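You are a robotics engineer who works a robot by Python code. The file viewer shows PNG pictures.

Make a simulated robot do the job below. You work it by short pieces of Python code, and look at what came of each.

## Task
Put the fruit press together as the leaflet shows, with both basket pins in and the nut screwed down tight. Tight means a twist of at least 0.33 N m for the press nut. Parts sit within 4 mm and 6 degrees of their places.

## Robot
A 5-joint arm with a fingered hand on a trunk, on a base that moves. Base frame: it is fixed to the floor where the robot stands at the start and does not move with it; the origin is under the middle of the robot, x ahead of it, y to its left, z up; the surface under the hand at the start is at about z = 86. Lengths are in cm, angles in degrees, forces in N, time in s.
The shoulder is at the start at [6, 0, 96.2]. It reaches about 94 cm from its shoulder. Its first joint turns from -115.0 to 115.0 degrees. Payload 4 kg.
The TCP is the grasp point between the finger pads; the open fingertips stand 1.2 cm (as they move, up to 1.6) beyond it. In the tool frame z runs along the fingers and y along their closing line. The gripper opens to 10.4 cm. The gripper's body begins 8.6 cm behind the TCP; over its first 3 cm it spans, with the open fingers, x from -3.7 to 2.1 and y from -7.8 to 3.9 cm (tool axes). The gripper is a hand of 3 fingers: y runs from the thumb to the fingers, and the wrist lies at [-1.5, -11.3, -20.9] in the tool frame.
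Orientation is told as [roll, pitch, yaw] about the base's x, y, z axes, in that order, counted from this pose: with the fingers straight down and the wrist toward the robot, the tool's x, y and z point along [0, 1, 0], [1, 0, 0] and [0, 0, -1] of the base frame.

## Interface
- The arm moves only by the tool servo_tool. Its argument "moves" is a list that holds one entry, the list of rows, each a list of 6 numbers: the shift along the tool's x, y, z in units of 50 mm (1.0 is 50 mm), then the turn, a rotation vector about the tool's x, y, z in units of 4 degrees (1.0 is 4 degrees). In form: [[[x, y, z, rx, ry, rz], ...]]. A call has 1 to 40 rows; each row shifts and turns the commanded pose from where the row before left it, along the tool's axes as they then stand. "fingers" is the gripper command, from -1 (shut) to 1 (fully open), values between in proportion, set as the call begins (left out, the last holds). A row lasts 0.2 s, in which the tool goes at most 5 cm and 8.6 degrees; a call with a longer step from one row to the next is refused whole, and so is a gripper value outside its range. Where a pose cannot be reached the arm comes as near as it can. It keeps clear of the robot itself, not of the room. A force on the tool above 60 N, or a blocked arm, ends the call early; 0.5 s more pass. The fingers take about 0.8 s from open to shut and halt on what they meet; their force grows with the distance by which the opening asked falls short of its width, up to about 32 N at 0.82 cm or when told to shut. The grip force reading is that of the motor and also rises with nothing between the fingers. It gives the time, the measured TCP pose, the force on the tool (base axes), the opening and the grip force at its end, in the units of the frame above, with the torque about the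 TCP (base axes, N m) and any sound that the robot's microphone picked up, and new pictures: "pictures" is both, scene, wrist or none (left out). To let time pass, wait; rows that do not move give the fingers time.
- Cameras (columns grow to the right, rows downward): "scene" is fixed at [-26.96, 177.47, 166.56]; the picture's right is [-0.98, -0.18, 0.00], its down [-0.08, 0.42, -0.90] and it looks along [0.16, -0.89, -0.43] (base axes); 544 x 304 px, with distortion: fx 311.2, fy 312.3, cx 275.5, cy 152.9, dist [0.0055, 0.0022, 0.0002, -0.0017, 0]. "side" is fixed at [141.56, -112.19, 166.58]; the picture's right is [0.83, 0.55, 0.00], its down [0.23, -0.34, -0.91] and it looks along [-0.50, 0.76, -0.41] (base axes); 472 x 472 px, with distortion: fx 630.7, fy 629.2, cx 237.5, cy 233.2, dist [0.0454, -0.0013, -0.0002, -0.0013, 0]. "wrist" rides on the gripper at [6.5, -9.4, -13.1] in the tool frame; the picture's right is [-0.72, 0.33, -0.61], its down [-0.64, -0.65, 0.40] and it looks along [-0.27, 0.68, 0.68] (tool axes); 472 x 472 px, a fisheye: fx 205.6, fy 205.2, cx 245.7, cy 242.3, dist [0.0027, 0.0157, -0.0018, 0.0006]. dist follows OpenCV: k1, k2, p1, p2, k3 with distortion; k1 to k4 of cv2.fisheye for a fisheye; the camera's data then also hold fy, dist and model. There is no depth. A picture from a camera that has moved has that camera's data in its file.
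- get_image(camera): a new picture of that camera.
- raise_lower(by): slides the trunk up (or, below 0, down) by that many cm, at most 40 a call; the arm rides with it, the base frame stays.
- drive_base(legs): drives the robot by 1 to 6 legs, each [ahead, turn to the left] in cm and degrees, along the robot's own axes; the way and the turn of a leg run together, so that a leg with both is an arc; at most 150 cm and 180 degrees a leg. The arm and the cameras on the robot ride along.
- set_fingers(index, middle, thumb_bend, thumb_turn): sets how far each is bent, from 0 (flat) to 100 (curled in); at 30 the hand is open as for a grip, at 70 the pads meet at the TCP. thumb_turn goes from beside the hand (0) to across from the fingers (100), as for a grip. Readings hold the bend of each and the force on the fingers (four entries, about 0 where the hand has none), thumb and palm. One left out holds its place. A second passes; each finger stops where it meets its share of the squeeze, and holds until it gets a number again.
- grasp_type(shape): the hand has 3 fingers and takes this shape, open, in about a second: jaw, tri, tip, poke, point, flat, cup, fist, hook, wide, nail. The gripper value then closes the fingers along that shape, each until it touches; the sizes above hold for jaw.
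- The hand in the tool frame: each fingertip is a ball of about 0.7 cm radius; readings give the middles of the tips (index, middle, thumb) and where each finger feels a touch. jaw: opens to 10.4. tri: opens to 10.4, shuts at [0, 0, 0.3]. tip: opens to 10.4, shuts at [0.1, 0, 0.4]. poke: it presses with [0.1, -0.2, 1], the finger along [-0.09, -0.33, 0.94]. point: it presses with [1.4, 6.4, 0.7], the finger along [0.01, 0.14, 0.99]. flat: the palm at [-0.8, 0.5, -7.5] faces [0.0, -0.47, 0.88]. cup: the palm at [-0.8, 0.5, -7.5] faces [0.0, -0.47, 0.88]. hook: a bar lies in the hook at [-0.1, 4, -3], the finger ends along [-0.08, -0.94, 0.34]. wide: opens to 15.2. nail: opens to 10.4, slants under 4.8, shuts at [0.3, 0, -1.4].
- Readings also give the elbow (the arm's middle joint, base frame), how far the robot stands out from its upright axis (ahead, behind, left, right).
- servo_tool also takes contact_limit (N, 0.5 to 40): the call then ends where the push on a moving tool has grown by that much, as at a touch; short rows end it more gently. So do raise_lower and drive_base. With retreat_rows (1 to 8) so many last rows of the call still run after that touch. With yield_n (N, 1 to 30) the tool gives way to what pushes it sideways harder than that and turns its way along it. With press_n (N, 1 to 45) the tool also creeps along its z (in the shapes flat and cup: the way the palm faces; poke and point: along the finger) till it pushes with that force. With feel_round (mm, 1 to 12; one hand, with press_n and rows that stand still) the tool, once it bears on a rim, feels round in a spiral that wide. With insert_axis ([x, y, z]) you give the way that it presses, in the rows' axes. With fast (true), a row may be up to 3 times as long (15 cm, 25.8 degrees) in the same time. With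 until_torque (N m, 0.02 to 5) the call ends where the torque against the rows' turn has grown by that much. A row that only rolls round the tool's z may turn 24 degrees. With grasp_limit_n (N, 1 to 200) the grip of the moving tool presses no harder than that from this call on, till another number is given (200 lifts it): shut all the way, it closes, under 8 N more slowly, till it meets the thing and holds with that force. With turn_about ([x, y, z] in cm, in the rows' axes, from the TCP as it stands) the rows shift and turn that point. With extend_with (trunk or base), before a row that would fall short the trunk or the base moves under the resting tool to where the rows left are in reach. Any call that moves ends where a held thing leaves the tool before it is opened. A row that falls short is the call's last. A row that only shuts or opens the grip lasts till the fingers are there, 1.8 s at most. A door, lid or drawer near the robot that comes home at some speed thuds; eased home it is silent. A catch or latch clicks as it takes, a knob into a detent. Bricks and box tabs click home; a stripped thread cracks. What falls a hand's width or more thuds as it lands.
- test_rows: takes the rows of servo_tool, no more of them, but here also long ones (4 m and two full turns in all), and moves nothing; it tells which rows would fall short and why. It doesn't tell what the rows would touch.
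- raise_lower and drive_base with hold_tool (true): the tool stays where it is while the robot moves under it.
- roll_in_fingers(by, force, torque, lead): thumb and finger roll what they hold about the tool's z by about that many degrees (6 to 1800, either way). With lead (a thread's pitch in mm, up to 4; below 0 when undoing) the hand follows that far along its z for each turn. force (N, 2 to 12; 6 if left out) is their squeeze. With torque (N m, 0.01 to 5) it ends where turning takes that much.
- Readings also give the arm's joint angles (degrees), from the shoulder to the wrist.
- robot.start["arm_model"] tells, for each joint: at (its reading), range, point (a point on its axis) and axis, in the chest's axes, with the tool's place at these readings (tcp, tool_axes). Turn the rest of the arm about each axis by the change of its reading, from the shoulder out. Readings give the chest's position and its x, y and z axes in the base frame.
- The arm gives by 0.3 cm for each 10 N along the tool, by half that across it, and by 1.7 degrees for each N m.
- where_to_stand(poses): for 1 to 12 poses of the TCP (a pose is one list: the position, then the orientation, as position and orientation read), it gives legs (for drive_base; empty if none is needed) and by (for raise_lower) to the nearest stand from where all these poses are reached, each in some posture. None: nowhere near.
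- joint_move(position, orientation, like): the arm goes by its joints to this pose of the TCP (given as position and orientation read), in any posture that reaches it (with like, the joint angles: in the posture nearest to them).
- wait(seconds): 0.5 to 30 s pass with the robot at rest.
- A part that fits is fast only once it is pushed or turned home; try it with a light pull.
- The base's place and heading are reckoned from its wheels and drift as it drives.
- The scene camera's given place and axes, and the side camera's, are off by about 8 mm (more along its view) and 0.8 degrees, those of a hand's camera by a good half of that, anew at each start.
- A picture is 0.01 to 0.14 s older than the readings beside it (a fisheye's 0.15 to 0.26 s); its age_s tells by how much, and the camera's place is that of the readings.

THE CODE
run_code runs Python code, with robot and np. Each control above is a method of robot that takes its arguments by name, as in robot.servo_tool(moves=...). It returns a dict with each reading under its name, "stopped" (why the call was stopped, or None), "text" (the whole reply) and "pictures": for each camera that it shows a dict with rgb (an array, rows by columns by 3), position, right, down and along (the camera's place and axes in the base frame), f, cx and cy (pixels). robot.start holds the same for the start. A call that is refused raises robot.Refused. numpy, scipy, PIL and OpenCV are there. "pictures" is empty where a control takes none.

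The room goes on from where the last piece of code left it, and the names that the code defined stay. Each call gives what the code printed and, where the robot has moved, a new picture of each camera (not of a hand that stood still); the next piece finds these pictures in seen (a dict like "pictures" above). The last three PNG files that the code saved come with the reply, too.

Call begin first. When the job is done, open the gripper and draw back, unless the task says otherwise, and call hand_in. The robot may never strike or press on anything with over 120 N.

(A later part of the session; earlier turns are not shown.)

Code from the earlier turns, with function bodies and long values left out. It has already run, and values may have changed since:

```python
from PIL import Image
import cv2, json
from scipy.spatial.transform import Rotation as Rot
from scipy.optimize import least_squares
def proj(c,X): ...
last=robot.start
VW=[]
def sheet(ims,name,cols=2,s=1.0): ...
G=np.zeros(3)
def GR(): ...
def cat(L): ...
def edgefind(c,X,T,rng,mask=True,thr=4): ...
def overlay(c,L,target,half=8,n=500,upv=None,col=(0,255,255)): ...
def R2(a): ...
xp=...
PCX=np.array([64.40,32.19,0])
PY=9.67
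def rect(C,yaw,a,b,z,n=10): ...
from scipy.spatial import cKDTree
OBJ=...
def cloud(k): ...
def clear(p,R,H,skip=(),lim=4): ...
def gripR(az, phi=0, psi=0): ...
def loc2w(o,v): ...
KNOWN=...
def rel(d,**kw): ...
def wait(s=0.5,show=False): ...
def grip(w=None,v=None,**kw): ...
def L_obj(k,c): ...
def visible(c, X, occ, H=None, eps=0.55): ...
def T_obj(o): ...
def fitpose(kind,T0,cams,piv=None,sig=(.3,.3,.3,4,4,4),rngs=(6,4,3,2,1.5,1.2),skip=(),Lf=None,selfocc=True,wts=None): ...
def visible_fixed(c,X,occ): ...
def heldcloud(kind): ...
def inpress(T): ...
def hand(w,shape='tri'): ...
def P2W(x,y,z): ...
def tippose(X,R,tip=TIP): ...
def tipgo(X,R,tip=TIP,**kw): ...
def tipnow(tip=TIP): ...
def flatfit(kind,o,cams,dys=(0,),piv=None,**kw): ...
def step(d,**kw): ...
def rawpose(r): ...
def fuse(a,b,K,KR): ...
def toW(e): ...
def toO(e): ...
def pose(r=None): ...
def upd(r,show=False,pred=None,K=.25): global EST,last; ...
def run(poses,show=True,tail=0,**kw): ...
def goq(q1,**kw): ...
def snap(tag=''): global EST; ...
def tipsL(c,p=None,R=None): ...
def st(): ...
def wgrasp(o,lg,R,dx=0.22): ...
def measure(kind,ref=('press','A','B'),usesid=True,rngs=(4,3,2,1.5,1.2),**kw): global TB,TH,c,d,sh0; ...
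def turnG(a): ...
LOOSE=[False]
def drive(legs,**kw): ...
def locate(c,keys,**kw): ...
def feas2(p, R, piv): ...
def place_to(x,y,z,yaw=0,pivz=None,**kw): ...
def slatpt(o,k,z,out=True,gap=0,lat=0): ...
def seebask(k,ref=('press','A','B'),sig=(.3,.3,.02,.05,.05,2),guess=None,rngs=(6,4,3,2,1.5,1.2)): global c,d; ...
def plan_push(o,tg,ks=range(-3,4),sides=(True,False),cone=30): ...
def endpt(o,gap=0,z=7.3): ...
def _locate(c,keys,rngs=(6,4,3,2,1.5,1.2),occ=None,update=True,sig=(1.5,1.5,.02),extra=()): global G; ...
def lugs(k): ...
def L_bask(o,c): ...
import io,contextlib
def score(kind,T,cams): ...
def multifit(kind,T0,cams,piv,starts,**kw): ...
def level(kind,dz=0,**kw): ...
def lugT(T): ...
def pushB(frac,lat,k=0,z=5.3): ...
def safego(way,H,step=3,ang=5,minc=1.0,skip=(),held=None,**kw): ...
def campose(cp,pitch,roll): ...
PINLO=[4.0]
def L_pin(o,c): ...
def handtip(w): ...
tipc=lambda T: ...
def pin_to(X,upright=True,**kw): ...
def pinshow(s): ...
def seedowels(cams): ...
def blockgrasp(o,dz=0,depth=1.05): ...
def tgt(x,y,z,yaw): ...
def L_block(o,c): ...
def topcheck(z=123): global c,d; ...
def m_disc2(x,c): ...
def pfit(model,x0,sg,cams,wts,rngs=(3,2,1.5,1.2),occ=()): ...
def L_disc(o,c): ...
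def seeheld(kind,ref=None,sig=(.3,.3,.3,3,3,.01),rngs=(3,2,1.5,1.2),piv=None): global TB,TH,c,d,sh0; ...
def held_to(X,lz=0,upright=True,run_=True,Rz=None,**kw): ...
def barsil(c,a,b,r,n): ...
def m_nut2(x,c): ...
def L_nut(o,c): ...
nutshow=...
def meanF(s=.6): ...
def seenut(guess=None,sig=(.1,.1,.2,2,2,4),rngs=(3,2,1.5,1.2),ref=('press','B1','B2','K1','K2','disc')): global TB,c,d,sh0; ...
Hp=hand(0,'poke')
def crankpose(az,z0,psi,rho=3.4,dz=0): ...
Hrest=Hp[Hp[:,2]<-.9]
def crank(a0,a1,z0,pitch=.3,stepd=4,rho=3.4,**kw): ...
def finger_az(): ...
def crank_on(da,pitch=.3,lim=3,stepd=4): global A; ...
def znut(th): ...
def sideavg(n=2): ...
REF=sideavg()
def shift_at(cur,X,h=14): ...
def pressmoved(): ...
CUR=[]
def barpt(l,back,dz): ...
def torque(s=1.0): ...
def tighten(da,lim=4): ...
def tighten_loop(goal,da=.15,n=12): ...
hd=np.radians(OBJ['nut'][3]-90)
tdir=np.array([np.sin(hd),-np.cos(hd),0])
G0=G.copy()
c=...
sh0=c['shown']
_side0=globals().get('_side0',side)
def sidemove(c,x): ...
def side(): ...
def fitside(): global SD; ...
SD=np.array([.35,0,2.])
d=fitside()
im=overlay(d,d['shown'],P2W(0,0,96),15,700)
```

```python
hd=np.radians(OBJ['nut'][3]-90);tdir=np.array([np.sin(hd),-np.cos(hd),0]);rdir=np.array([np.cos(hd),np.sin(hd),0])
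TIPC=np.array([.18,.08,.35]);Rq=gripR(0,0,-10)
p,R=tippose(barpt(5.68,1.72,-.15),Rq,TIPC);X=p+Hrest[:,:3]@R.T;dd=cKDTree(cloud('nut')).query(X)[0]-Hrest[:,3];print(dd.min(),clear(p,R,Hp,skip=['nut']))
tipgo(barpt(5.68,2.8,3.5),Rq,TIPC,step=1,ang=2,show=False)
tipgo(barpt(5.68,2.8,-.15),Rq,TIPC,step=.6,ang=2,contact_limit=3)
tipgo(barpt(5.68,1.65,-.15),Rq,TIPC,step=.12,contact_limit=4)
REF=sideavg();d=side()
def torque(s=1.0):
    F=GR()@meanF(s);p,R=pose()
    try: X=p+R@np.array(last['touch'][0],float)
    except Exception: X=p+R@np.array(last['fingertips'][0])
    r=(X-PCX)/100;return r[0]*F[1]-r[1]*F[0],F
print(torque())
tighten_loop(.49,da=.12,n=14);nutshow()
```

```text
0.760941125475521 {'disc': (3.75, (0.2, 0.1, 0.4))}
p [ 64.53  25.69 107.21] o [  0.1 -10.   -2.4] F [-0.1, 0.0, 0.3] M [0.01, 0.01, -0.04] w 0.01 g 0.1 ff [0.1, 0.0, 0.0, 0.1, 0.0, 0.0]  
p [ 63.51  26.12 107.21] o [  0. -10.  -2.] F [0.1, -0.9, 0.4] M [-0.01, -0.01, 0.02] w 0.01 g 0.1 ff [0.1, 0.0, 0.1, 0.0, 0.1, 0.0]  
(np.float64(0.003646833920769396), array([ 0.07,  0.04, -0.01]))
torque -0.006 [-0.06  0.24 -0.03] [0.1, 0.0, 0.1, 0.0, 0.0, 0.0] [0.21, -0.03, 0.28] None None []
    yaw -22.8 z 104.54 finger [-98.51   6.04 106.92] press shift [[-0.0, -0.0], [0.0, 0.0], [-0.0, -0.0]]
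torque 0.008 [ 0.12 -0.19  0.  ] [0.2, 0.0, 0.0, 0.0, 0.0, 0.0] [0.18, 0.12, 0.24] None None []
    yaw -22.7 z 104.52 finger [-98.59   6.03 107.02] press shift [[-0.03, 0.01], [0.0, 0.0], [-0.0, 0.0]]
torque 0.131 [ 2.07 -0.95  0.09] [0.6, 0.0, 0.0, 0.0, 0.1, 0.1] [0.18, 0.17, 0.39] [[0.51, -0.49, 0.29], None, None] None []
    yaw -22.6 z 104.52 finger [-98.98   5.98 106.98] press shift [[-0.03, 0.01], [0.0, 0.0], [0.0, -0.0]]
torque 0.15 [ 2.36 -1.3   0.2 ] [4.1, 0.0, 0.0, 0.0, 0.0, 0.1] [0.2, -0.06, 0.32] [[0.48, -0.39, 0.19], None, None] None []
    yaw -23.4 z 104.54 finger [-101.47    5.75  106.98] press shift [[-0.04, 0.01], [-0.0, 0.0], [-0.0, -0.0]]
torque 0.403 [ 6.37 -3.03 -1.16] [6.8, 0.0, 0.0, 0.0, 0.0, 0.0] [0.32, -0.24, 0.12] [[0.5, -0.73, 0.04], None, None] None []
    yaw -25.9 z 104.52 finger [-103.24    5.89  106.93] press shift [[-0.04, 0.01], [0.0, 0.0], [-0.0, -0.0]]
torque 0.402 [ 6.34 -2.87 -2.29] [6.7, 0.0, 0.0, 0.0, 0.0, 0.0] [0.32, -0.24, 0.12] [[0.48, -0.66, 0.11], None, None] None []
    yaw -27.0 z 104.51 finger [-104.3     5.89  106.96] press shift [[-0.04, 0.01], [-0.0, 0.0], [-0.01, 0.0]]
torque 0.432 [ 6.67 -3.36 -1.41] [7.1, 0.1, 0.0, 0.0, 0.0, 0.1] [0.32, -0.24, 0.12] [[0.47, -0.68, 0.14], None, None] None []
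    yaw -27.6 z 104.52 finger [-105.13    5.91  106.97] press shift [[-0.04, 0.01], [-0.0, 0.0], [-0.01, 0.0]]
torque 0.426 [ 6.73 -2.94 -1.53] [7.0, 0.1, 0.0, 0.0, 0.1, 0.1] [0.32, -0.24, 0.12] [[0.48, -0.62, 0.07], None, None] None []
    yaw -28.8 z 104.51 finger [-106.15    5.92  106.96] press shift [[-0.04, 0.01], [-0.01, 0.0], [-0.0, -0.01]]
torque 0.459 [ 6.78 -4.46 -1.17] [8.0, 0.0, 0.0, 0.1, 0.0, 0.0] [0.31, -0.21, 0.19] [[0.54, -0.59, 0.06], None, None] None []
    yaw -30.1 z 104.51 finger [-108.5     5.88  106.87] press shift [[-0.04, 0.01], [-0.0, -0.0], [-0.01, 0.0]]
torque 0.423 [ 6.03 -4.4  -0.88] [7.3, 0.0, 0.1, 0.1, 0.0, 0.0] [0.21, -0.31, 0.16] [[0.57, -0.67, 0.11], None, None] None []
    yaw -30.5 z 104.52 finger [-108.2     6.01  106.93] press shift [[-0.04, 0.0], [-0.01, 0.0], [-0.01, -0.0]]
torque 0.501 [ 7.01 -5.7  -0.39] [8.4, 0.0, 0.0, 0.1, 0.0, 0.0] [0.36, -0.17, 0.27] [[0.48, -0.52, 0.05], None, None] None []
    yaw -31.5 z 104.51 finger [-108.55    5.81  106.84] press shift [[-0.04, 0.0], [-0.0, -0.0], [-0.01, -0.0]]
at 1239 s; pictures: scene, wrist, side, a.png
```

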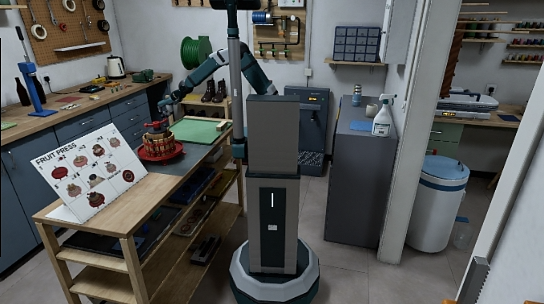

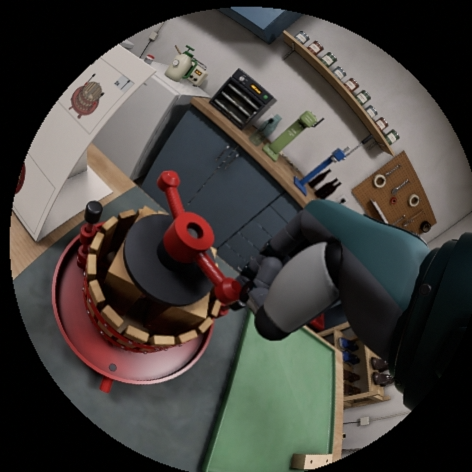

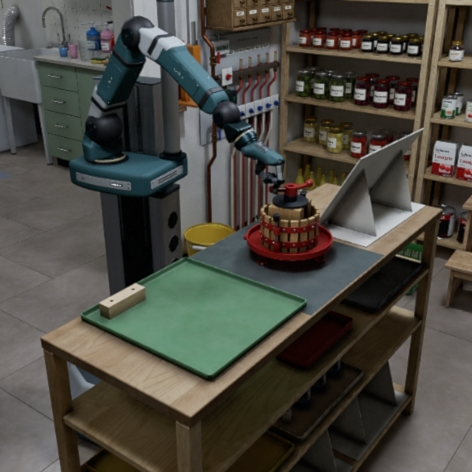

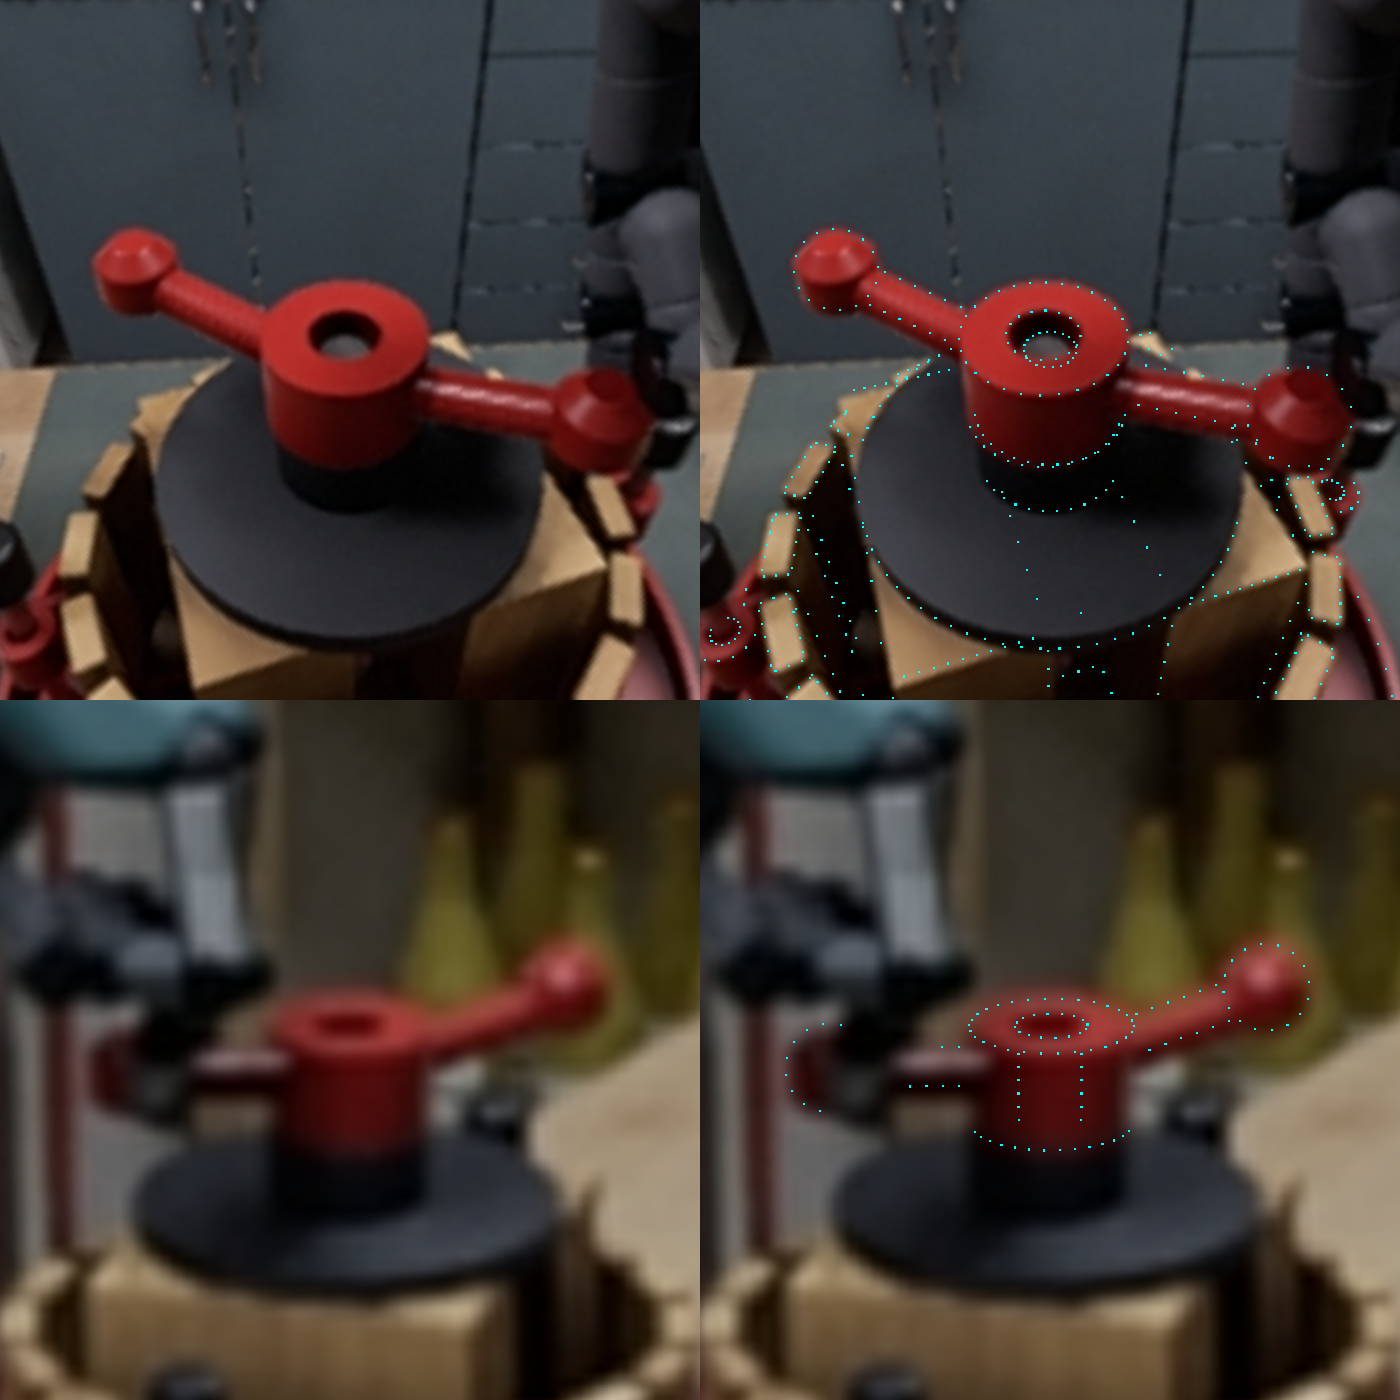

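```python
hd=np.radians(OBJ['nut'][3]-90);tdir=np.array([np.sin(hd),-np.cos(hd),0])
for i in range(3): step(-tdir*.2)
rel(-tdir*1.0,step=.3,show=False);rel([0,0,6],step=1.2);wait(2,show=True)
seenut()
CS=[]
for cp,pitch in ((P2W(0,0,127),146),(P2W(-14,-9,118),135),(P2W(-13,13,119),143)):
    (p,R),q,e=campose(cp,pitch,0);print(p,q.round(0),e);p0,R0_=pose()
    if safego([((p0[0],p0[1],max(p0[2],114)),R0_),((p[0],p[1],114),R),(p,R)],Hp):
        wait();c=snap();locate(c,['press','B1','B2'],rngs=(3,2,1.5,1.2));CS.append(c)
d=side();PINLO[0]=8.2
for k,kind,sg,pz in (('B1','bask',(.3,.3,.2,.5,.5,2),5),('B2','bask',(.3,.3,.2,.5,.5,2),5),('K1','block',(.3,.3,.2,.5,.5,2),10),('K2','block',(.3,.3,.2,.5,.5,2),10),('disc','disc',(.3,.3,.2,1,1,.01),1),('nut','nut',(.3,.3,.2,1,1,3),1),('P1','pin',(.3,.3,.3,1,1,.01),11),('P2','pin',(.3,.3,.3,1,1,.01),11)):
    with contextlib.redirect_stdout(io.StringIO()): T=fitpose(kind,T_obj(OBJ[k]),CS+[d],piv=loc2w(OBJ[k],(0,0,pz)),sig=sg,rngs=(3,2,1.5,1.2),skip=[k],wts=[1]*len(CS)+[.5],selfocc=kind!='pin')
    print(k,*inpress(T))
sheet([overlay(CS[0],None,P2W(0,0,100),13,700,upv=R2(PY)@[1,0,0])]+[overlay(c,None,P2W(0,0,97),14,700) for c in CS[1:]]+[overlay(d,None,P2W(0,0,97),15,700)],'a.png')
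```

```text
p [ 63.57  25.87 113.26] o [ 0.2 -9.8 -2.4] F [0.3, -0.4, -0.3] M [0.0, 0.0, -0.03] w 0.01 g 0.1 ff [0.0, 0.1, 0.0, 0.0, 0.0, 0.0]  
p [ 63.57  25.87 113.26] o [ 0.2 -9.8 -2.4] F [0.5, 0.2, -0.4] M [0.0, -0.02, 0.03] w 0.01 g 0.0 ff [0.0, 0.0, 0.0, 0.1, 0.0, 0.0]  ['mean force: [-0.01, -0.17, 0.11]']
locate n 488 med 0.35 shift [ 0.03 -0.09] yaw [0.   0.03] dz -0.0 tilt [-0.14 -0.06]
pose nut [ 64.33  32.27 104.53] rpy [ -0.68  -0.28 -31.79] d [-0.07  0.08  0.02] [(108, 0.19), (115, 0.32)]
   nut [ -0.05   0.09 104.53] [ -0.68  -0.28 -41.46] yaw -31.8
[ 72.9   25.19 113.38] [-79.  47.  51.  48.   0.] 4.1081517068598975e-10
clear {}
p [ 72.94  25.19 113.51] o [ 0.   3.  -2.4] F [0.1, -0.5, 0.0] M [-0.03, 0.01, 0.01] w 0.01 g 0.1 ff [0.0, 0.1, 0.1, 0.0, 0.1, 0.0]  
locate n 470 med 0.29 shift [-0.02 -0.05] yaw [-0.01 -0.09] dz 0.04 tilt [-0.08 -0.01]
[ 61.27  11.72 106.28] [-67.  26. 101.   7.   0.] 1.7404671430534633e-14
clear {}
p [ 61.23  11.44 106.17] o [ -0.1  -8.  -14.8] F [-0.6, 0.9, 0.4] M [-0.01, 0.02, -0.04] w 0.01 g 0.0 ff [0.0, 0.0, 0.0, 0.0, 0.1, 0.1]  
locate n 269 med 0.32 shift [0.04 0.14] yaw [-0.03 -0.18] dz 0.05 tilt [ 0.01 -0.01]
[ 59.81  37.76 105.85] [-91.  27.  98.  18.   0.] 1.5888218580782548e-14
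clear {'nut': (2.48, (-1.1, 3.4, -3.0), (59.8, 37.8, 105.9))}
p [ 59.79  37.87 105.55] o [0.  0.  8.9] F [0.2, -0.7, -0.1] M [0.01, -0.03, 0.0] w 0.01 g 0.1 ff [0.0, 0.1, 0.1, 0.0, 0.1, 0.1]  
locate n 351 med 0.26 shift [-0.02 -0.11] yaw [0.01 0.05] dz -0.14 tilt [-0.05  0.  ]
B1 [ 0.01  0.01 90.25] [-0.31  0.04 -0.82]
B2 [-0.1  -0.05 90.25] [  0.2   -0.01 179.23]
K1 [ 0.03 -3.18 92.09] [ 0.03 -0.37  3.51]
K2 [-0.13  3.21 92.01] [ 0.12 -0.12  3.4 ]
disc [ -0.08  -0.02 102.09] [-0.06 -0.43 -9.67]
nut [ -0.02   0.08 104.63] [  0.21  -0.19 -41.27]
P1 [ 0.25  9.28 90.36] [-0.21 -0.06 -9.67]
P2 [-0.38 -9.38 90.29] [ 0.49  0.34 -9.67]
at 1258 s; pictures: scene, wrist, side, a.png
```

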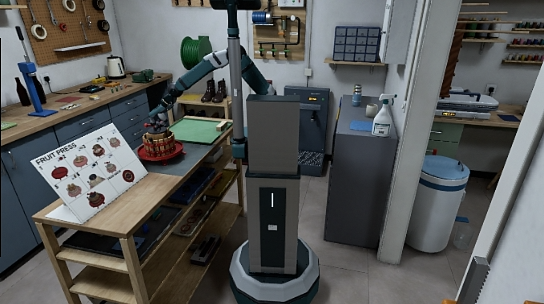

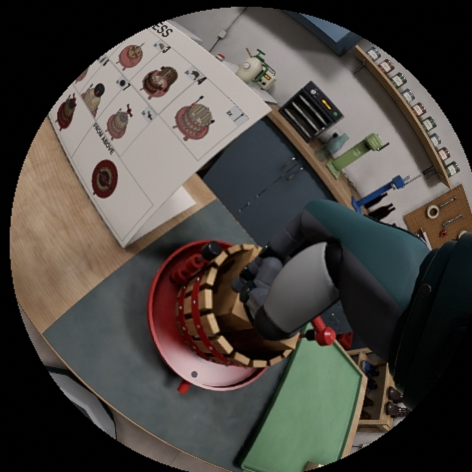

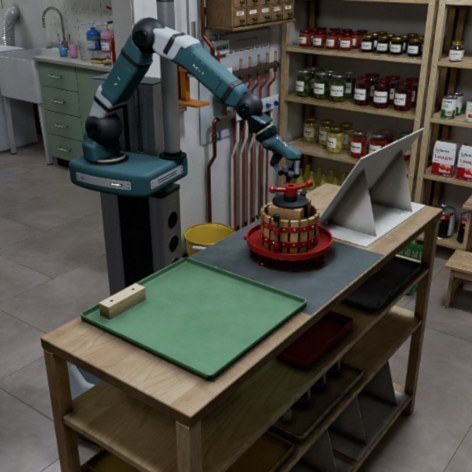

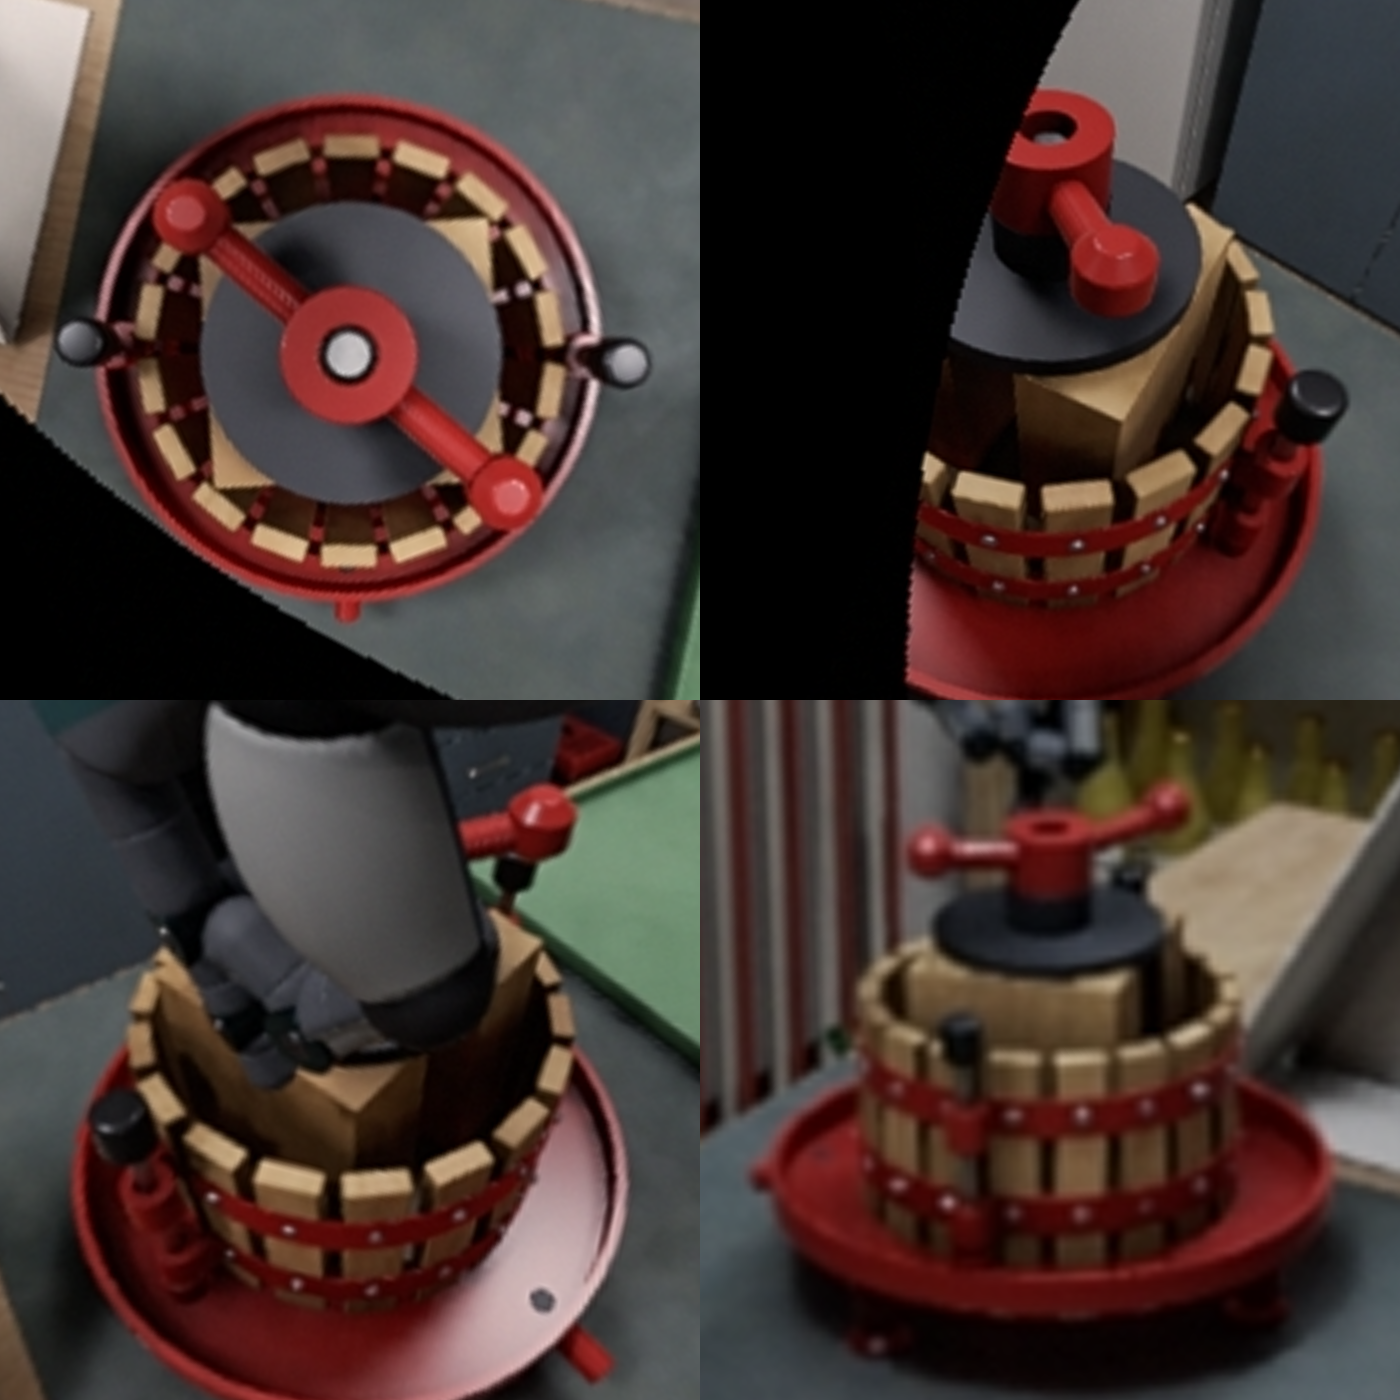

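```python
def drainfit(c,x0=(-10.3,0)):
    P0=P2W(x0[0],x0[1],90.4)
    if not visible(c,P0[None],[cloud(k) for k in('B2','press')][:1],c['H'])[0]: pass
    s=60;h=1.3;o=P0-R2(PY)@[h,h,0]
    g=np.arange(int(2*h*s))/s-h;X,Y=np.meshgrid(g,g);Pw=P0+np.c_[X.ravel(),Y.ravel(),0*X.ravel()]@R2(PY).T
    m=proj(c,Pw).reshape(len(g),len(g),2).astype(np.float32);im=cv2.remap(c['rgb'],m[...,0],m[...,1],cv2.INTER_CUBIC).astype(float)
    red=(im[...,0]-im[...,1])/(im[...,0]+im[...,1]+8);w=np.clip(.5*np.median(red)-red,0,None);w[np.hypot(X,Y)>1]=0
    if w.sum()<1: return None,im
    return (x0[0]+(w*X).sum()/w.sum(),x0[1]+(w*Y).sum()/w.sum(),(w>0).sum()/s/s),im
ims=[];N=len(VW);print(N)
cand=[]
for i,cc in enumerate(VW):
    if 'H' not in cc or 'shown' not in cc: continue
    cp=R2(-PY)@(np.array(cc['position'])-PCX)
    if -20<cp[0]<-7 and abs(cp[1])<18 and cp[2]<126: cand.append(i)
for i in cand[::max(1,len(cand)//22)]+cand[-2:]:
    r_,im=drainfit(VW[i]);cp=R2(-PY)@(np.array(VW[i]['position'])-PCX)
    print(i,cp.round(1),None if r_ is None else np.round(r_,2));ims.append(im.clip(0,255).astype(np.uint8))
sheet(ims,'a.png',cols=8)
```

```text
255
29 [-17.5   7.5 117.7] [-10.78   0.02   0.37]
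61 [-18.4   4.3 113.8] [-10.81   0.08   0.46]
86 [-14.6   8.8 105.8] [-10.83   0.07   0.52]
142 [ -9.6  14.8 124.6] [-10.81   0.06   0.06]
149 [ -8.3  -1.5 124.2] [-10.84  -0.02   0.43]
153 [ -8.7  -1.2 119.1] [-10.83  -0.01   0.5 ]
164 [ -9.9   4.9 115.4] [-10.83   0.06   0.37]
174 [ -9.9  11.5 122.3] [-10.81   0.06   0.14]
178 [-10.   11.7 113.4] [-10.81   0.11   0.22]
189 [ -9.4   7.1 123.7] [-10.82   0.06   0.23]
197 [ -8.4   8.2 123.5] [-10.82   0.08   0.21]
201 [ -8.5   8.2 121.2] [-10.83   0.09   0.24]
206 [-10.6   5.4 119.6] [-10.85   0.07   0.33]
210 [-10.8   5.4 118.7] [-10.83   0.08   0.34]
214 [ -9.7   5.2 118.4] [-10.83   0.07   0.35]
218 [-10.4   5.3 118.5] [-10.84   0.06   0.35]
222 [-11.2   5.5 118.6] [-10.85   0.05   0.34]
226 [-11.5   5.5 118.9] [-10.84   0.05   0.33]
230 [-12.    5.7 119. ] [-10.86   0.05   0.33]
234 [ -9.7   4.5 119.5] [-10.84   0.08   0.36]
238 [ -8.6   4.  123.6] [-10.82   0.07   0.34]
242 [-12.    3.2 118.5] [-10.82   0.07   0.41]
246 [-12.2   3.3 118.5] [-10.83   0.08   0.4 ]
250 [-12.6   3.5 118.5] [-10.83   0.07   0.4 ]
253 [-13.7  -8.9 118. ] [-10.65   0.5    0.97]
254 [-12.8  13.3 118.6] [-10.81   0.1    0.16]
at 1258 s; pictures: a.png
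```

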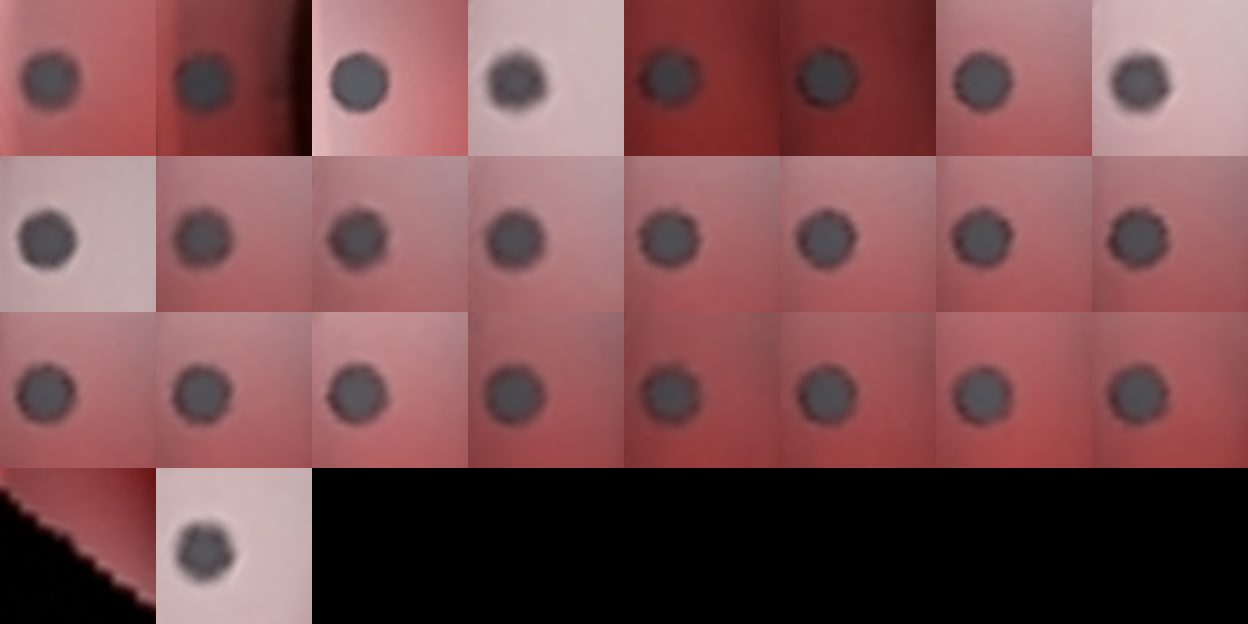

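```python
for i in list(range(176,255,4))+[252,253,254]:
    cc=VW[i];cp=R2(-PY)@(np.array(cc['position'])-PCX)
    if np.hypot(cp[0],cp[1])>22: continue
    out=[]
    for k in('K1','K2'):
        try:
            with contextlib.redirect_stdout(io.StringIO()): T=fitpose('block',T_obj(OBJ[k]),[cc],piv=loc2w(OBJ[k],(0,0,10)),sig=(.3,.3,.02,.05,.05,3),rngs=(4,3,2,1.5,1.2),skip=[k])
            a,b=inpress(T);out+=[a[:2].round(2),round(b[2],1),len(cc['shown'][0][0])]
        except Exception as e: out+=['-']
    print(i,cp.round(0),*out)
cc=VW[252];L=[]
for k in('K1','K2'):
    T=fitpose('block',T_obj(OBJ[k]),[cc],piv=loc2w(OBJ[k],(0,0,10)),sig=(.3,.3,.02,.05,.05,3),rngs=(4,3,2,1.5,1.2),skip=[k]);L+=rect(T[0][:2],Rot.from_matrix(T[1]).as_euler('xyz',degrees=True)[2],4.48,1.79,102.15)[0]
sheet([overlay(cc,L,P2W(0,0,102),7.5,900,upv=R2(PY)@[1,0,0])],'a.png',cols=1)
```

```text
176 [-10.  11. 113.] [-0.14 -3.35] 2.0 38 [-0.13  3.04] 2.0 36
180 [-10.  11. 116.] [-0.16 -3.26] 2.7 31 [-0.27  3.25] 2.7 50
184 [ -5. -17. 124.] [-0.03 -3.36] 2.6 15 [-0.01  3.2 ] 1.8 0
188 [  0. -21. 104.] [-0.09 -3.3 ] 2.3 0 [-0.01  3.2 ] 1.8 0
192 [-10.   7. 121.] [-0.09 -3.3 ] 2.1 35 [-0.03  3.22] 2.2 53
200 [ -9.   8. 121.] [-0.09 -3.24] 2.7 27 [-0.03  3.22] 2.2 52
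204 [-13.  10. 120.] [-0.06 -3.26] 3.3 41 [-0.07  3.21] 2.3 61
208 [-11.   5. 119.] [-0.01 -3.25] 3.4 44 [-0.09  3.25] 3.3 54
212 [-10.   5. 118.] [-0.02 -3.19] 3.7 43 [-0.09  3.24] 3.3 55
216 [-10.   5. 118.] [-0.06 -3.22] 2.9 45 [-0.06  3.26] 2.9 55
220 [-11.   5. 119.] [-0.14 -3.2 ] 2.1 44 [-0.03  3.23] 1.9 54
224 [-11.   5. 119.] [-0.15 -3.2 ] 1.2 46 [-0.02  3.21] 1.5 53
228 [-12.   6. 119.] [-0.14 -3.2 ] 1.2 46 [-0.03  3.21] 1.7 52
232 [-10.   4. 119.] [-0.07 -3.15] 2.7 43 [-0.13  3.18] 2.8 55
236 [ -9.   4. 124.] [-0.06 -3.17] 3.5 33 [-0.17  3.17] 3.4 42
240 [-12.   3. 119.] [-0.06 -3.11] 3.5 47 [-0.17  3.2 ] 3.6 51
244 [-12.   3. 118.] [-0.06 -3.13] 3.5 47 [-0.16  3.2 ] 3.5 50
248 [-12.   3. 118.] [-0.09 -3.13] 3.3 45 [-0.14  3.22] 3.4 49
252 [  0.   0. 127.] [-0.02 -3.2 ] 3.8 32 [-0.13  3.17] 3.5 31
252 [  0.   0. 127.] [-0.02 -3.2 ] 3.8 32 [-0.13  3.17] 3.5 31
253 [-14.  -9. 118.] [-0.04 -3.19] 3.6 48 [-0.    3.19] 1.7 10
254 [-13.  13. 119.] [-0.06 -3.16] 2.6 29 [-0.19  3.22] 3.3 32
pose block [64.92 29.03 92.1 ] rpy [-0.    0.   13.46] d [0.05 0.11 0.  ] [(24, 0.19)]
pose block [63.74 35.3  92.08] rpy [ 0.   -0.   13.16] d [-0.11 -0.05  0.  ] [(23, 0.12)]
at 1258 s; pictures: a.png
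```

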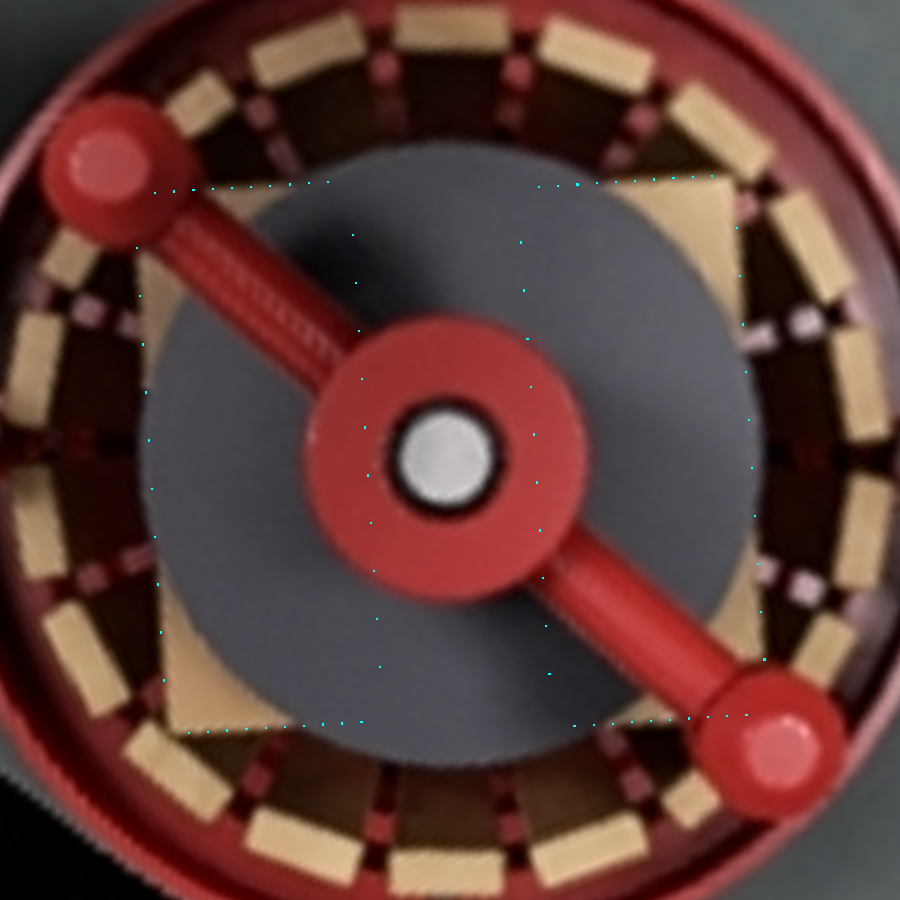

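```python
p0,R0_=pose();(p,R),q,e=campose(P2W(-3,0,127),146,0)
safego([((p0[0]-1,p0[1],114),R0_),(p,R)],Hp)
upd(robot.grasp_type(shape='jaw'));grip(v=1,grasp_limit_n=200)
def check():
    wait();cc=snap()
    with contextlib.redirect_stdout(io.StringIO()):
        locate(cc,['press','B1','B2'],rngs=(3,2,1.5,1.2));out=[]
        for k,kind,sg,pz in (('K1','block',(.3,.3,.02,.05,.05,3),10),('K2','block',(.3,.3,.02,.05,.05,3),10),('disc','disc',(.3,.3,.05,.1,.1,.01),1),('nut','nut',(.2,.2,.05,.3,.3,3),1),('A','plate',(.2,.2,.02,.02,.02,.5),1),('B','plate',(.2,.2,.02,.02,.02,.5),1)):
            try:
                T=fitpose(kind,T_obj(OBJ[k]),[cc],piv=loc2w(OBJ[k],(0,0,pz)),sig=sg,rngs=(3,2,1.5,1.2),skip=[k]);a,b=inpress(T);out.append('%s (%.2f %.2f) %.1f n%d'%(k,a[0],a[1],b[2],len(cc['shown'][0][0])))
            except Exception as e: out.append(k+' -')
    print(last['time'],' | '.join(out));return cc
OBJ['K1']=('block',*P2W(-.02,-3.2,0)[:2],PY+3.6,92.08);OBJ['K2']=('block',*P2W(-.13,3.19,0)[:2],PY+3.5,92.08)
for i in range(4):
    cc=check()
    if i<3: wait(20)
sheet([overlay(cc,None,P2W(0,0,100),13,900,upv=R2(PY)@[1,0,0])],'a.png',cols=1)
```

```text
clear {}
p [ 69.84  24.79 113.81] o [ 0.   3.  -2.8] F [-0.1, 0.3, 0.1] M [-0.03, 0.04, -0.02] w 0.01 g 0.0 ff [0.0, 0.0, 0.0, 0.1, 0.0, 0.1]  
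p [ 69.84  24.78 113.8 ] o [ 0.1  2.9 -2.8] F [-0.1, 0.0, 0.4] M [-0.01, 0.01, -0.01] w 10.39 g 0.0 ff [0.1, 0.0, 0.0, 0.1, 0.1, 0.0]  ['mean force: [-0.21, 0.42, -0.24]']
   tips [[0.6, 5.96, 0.25], [-1.07, 5.87, 0.43], [0.04, -6.05, 0.13]]
1262.9 K1 (-0.04 -3.24) 3.8 n31 | K2 (-0.12 3.17) 3.6 n31 | disc (-0.12 0.01) -9.7 n64 | nut (-0.02 0.06) -41.4 n102 | A (-0.12 0.06) -0.2 n0 | B (-0.12 -0.19) -179.4 n19
1283.4 K1 (-0.04 -3.23) 3.8 n31 | K2 (-0.14 3.18) 3.6 n31 | disc (-0.12 0.02) -9.7 n64 | nut (-0.02 0.07) -41.4 n102 | A (-0.12 0.06) -0.2 n0 | B (-0.12 -0.21) -179.4 n18
1303.9 K1 (-0.02 -3.41) 5.8 n30 | K2 (-0.14 3.18) 3.7 n30 | disc (-0.13 -0.01) -9.7 n64 | nut (-0.02 0.08) -41.4 n102 | A (-0.12 0.06) -0.2 n0 | B (-0.12 -0.22) -179.4 n18
1324.5 K1 (-0.04 -3.23) 3.8 n31 | K2 (-0.14 3.18) 3.6 n30 | disc (-0.13 0.02) -9.7 n64 | nut (-0.02 0.08) -41.4 n102 | A (-0.12 0.06) -0.2 n0 | B (-0.12 -0.21) -179.4 n18
at 1324 s; pictures: scene, wrist, side, a.png
```

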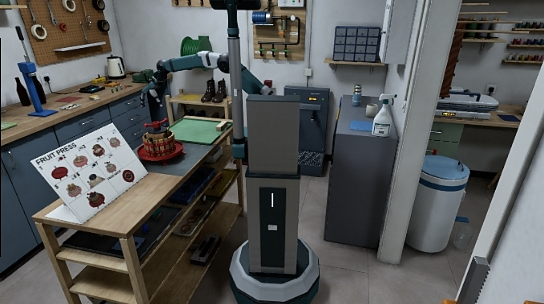

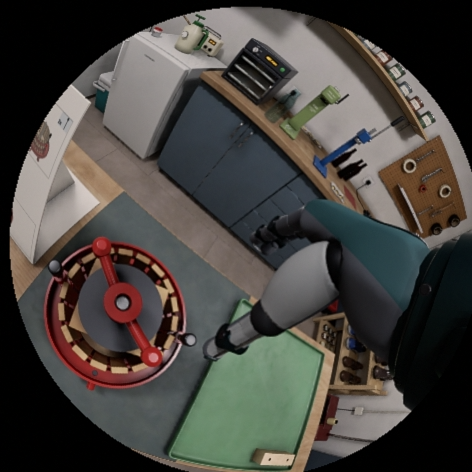

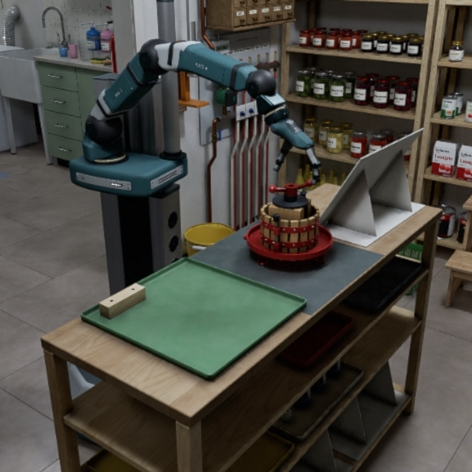

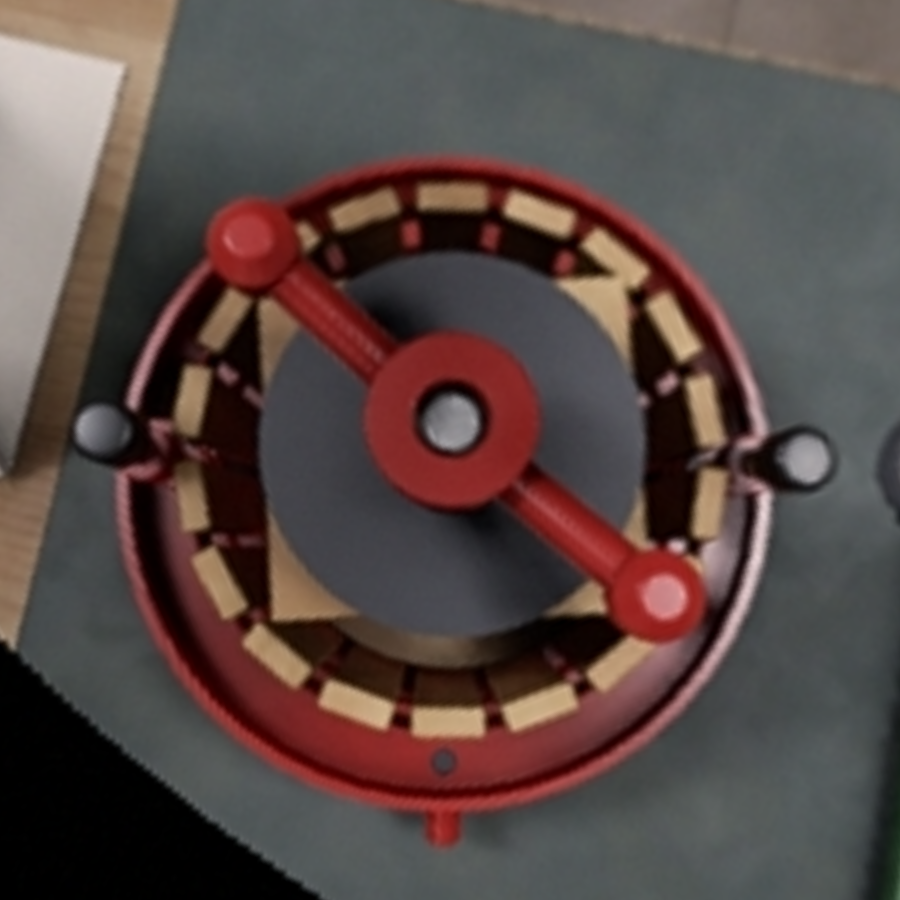

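```python
c3,c4=VW[-2],VW[-1]
for cc in (c3,c4):
    T=fitpose('block',T_obj(OBJ['K1']),[cc],piv=loc2w(OBJ['K1'],(0,0,10)),sig=(.3,.3,.02,.05,.05,3),rngs=(1.5,1.2),skip=['K1']);print(inpress(T))
print('pixel diff',np.abs(np.array(overlay(c3,None,P2W(0,-3,102),6,200),float)-np.array(overlay(c4,None,P2W(0,-3,102),6,200),float)).mean())
d=side();PINLO[0]=8.2;ims=[]
for k,s in(('P1',1),('P2',-1)):
    cams=[VW[252],VW[253] if s<0 else VW[254],c4,d]
    T=fitpose('pin',T_obj(('pin',*P2W(.25*s,9.35*s,0)[:2],0,90.3)),cams,piv=P2W(.25*s,9.35*s,101.2),sig=(.3,.3,.1,2,2,.01),rngs=(3,2,1.5,1.2),skip=[k],wts=[1,1,1,.5],selfocc=False)
    print(k,'head',R2(-PY)@(T[0]+T[1]@[0,0,11]-PCX))
    ims+=[overlay(cc,cc['shown'],P2W(0,9.4*s,99),4,450) for cc in cams[1:]]
print(lugs('B1'),lugs('B2'))
sheet(ims,'a.png',cols=3)
```

```text
pose block [64.89 29.01 92.08] rpy [-0.  -0.  13.1] d [-0.02 -0.02  0.  ] [(22, 0.22)]
(array([-0.05, -3.22, 92.08]), array([-0.  , -0.  ,  3.43]))
pose block [64.9  28.99 92.08] rpy [-0.   -0.   13.54] d [-0.02 -0.04  0.  ] [(21, 0.26)]
(array([-0.04, -3.24, 92.08]), array([-0.  , -0.  ,  3.87]))
pixel diff 3.0940583333333334
pose pin [64.01 41.26 90.36] rpy [-0.68 -4.69  0.03] d [ 0.04 -0.06  0.03] [(35, 0.26), (46, 0.18), (33, 0.42), (21, 0.48)]
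P1 head [  0.27   9.28 101.33]
pose pin [65.18 22.9  90.32] rpy [0.65 2.51 0.01] d [-0.07 -0.15  0.01] [(21, 0.38), (47, 0.28), (32, 0.4), (48, 0.22)]
P2 head [ -0.34  -9.49 101.31]
[array([0.01, 9.35]), array([-0.04, -9.45])] [array([-0.19, -9.38]), array([-0.01,  9.42])]
at 1324 s; pictures: a.png
```

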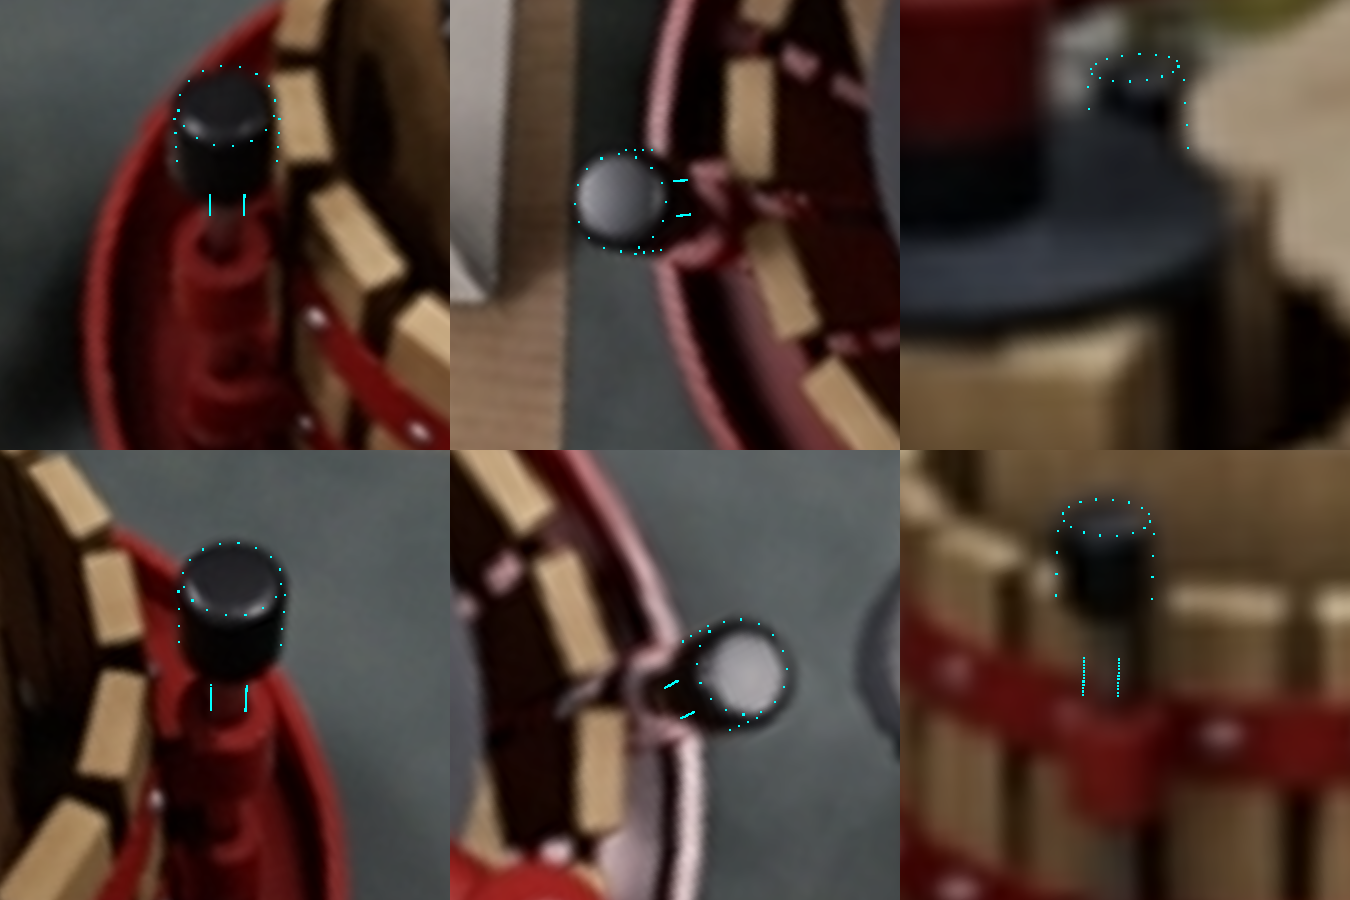

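```python
p0,R0_=pose()
safego([((p0[0],p0[1],120),R0_),((44,14,120),gripR(-17,0,-10))],hand(10.4),step=3)
wait(2,show=True)
d=side();c=snap()
sheet([overlay(d,None,P2W(0,0,97),16,700),overlay(c,None,P2W(0,-4,95),20,700)],'a.png')
print(np.round(pressmoved(),2).tolist())
```

```text
clear {}
p [ 43.98  14.02 120.04] o [ -0.  -10.  -17.7] F [-0.7, 0.0, -0.3] M [0.05, 0.02, 0.04] w 10.4 g 0.1 ff [0.0, 0.1, 0.1, 0.0, 0.1, 0.1]  
p [ 43.99  14.03 120.07] o [ -0.1  -9.8 -17.3] F [0.1, 0.5, 0.6] M [0.0, -0.04, 0.02] w 10.4 g 0.1 ff [0.1, 0.1, 0.0, 0.1, 0.1, 0.0]  ['mean force: [0.12, -0.28, -0.17]']
[[-0.04, 0.01], [-0.02, -0.02], [0.0, -0.0]]
at 1329 s; pictures: scene, wrist, side, a.png
```

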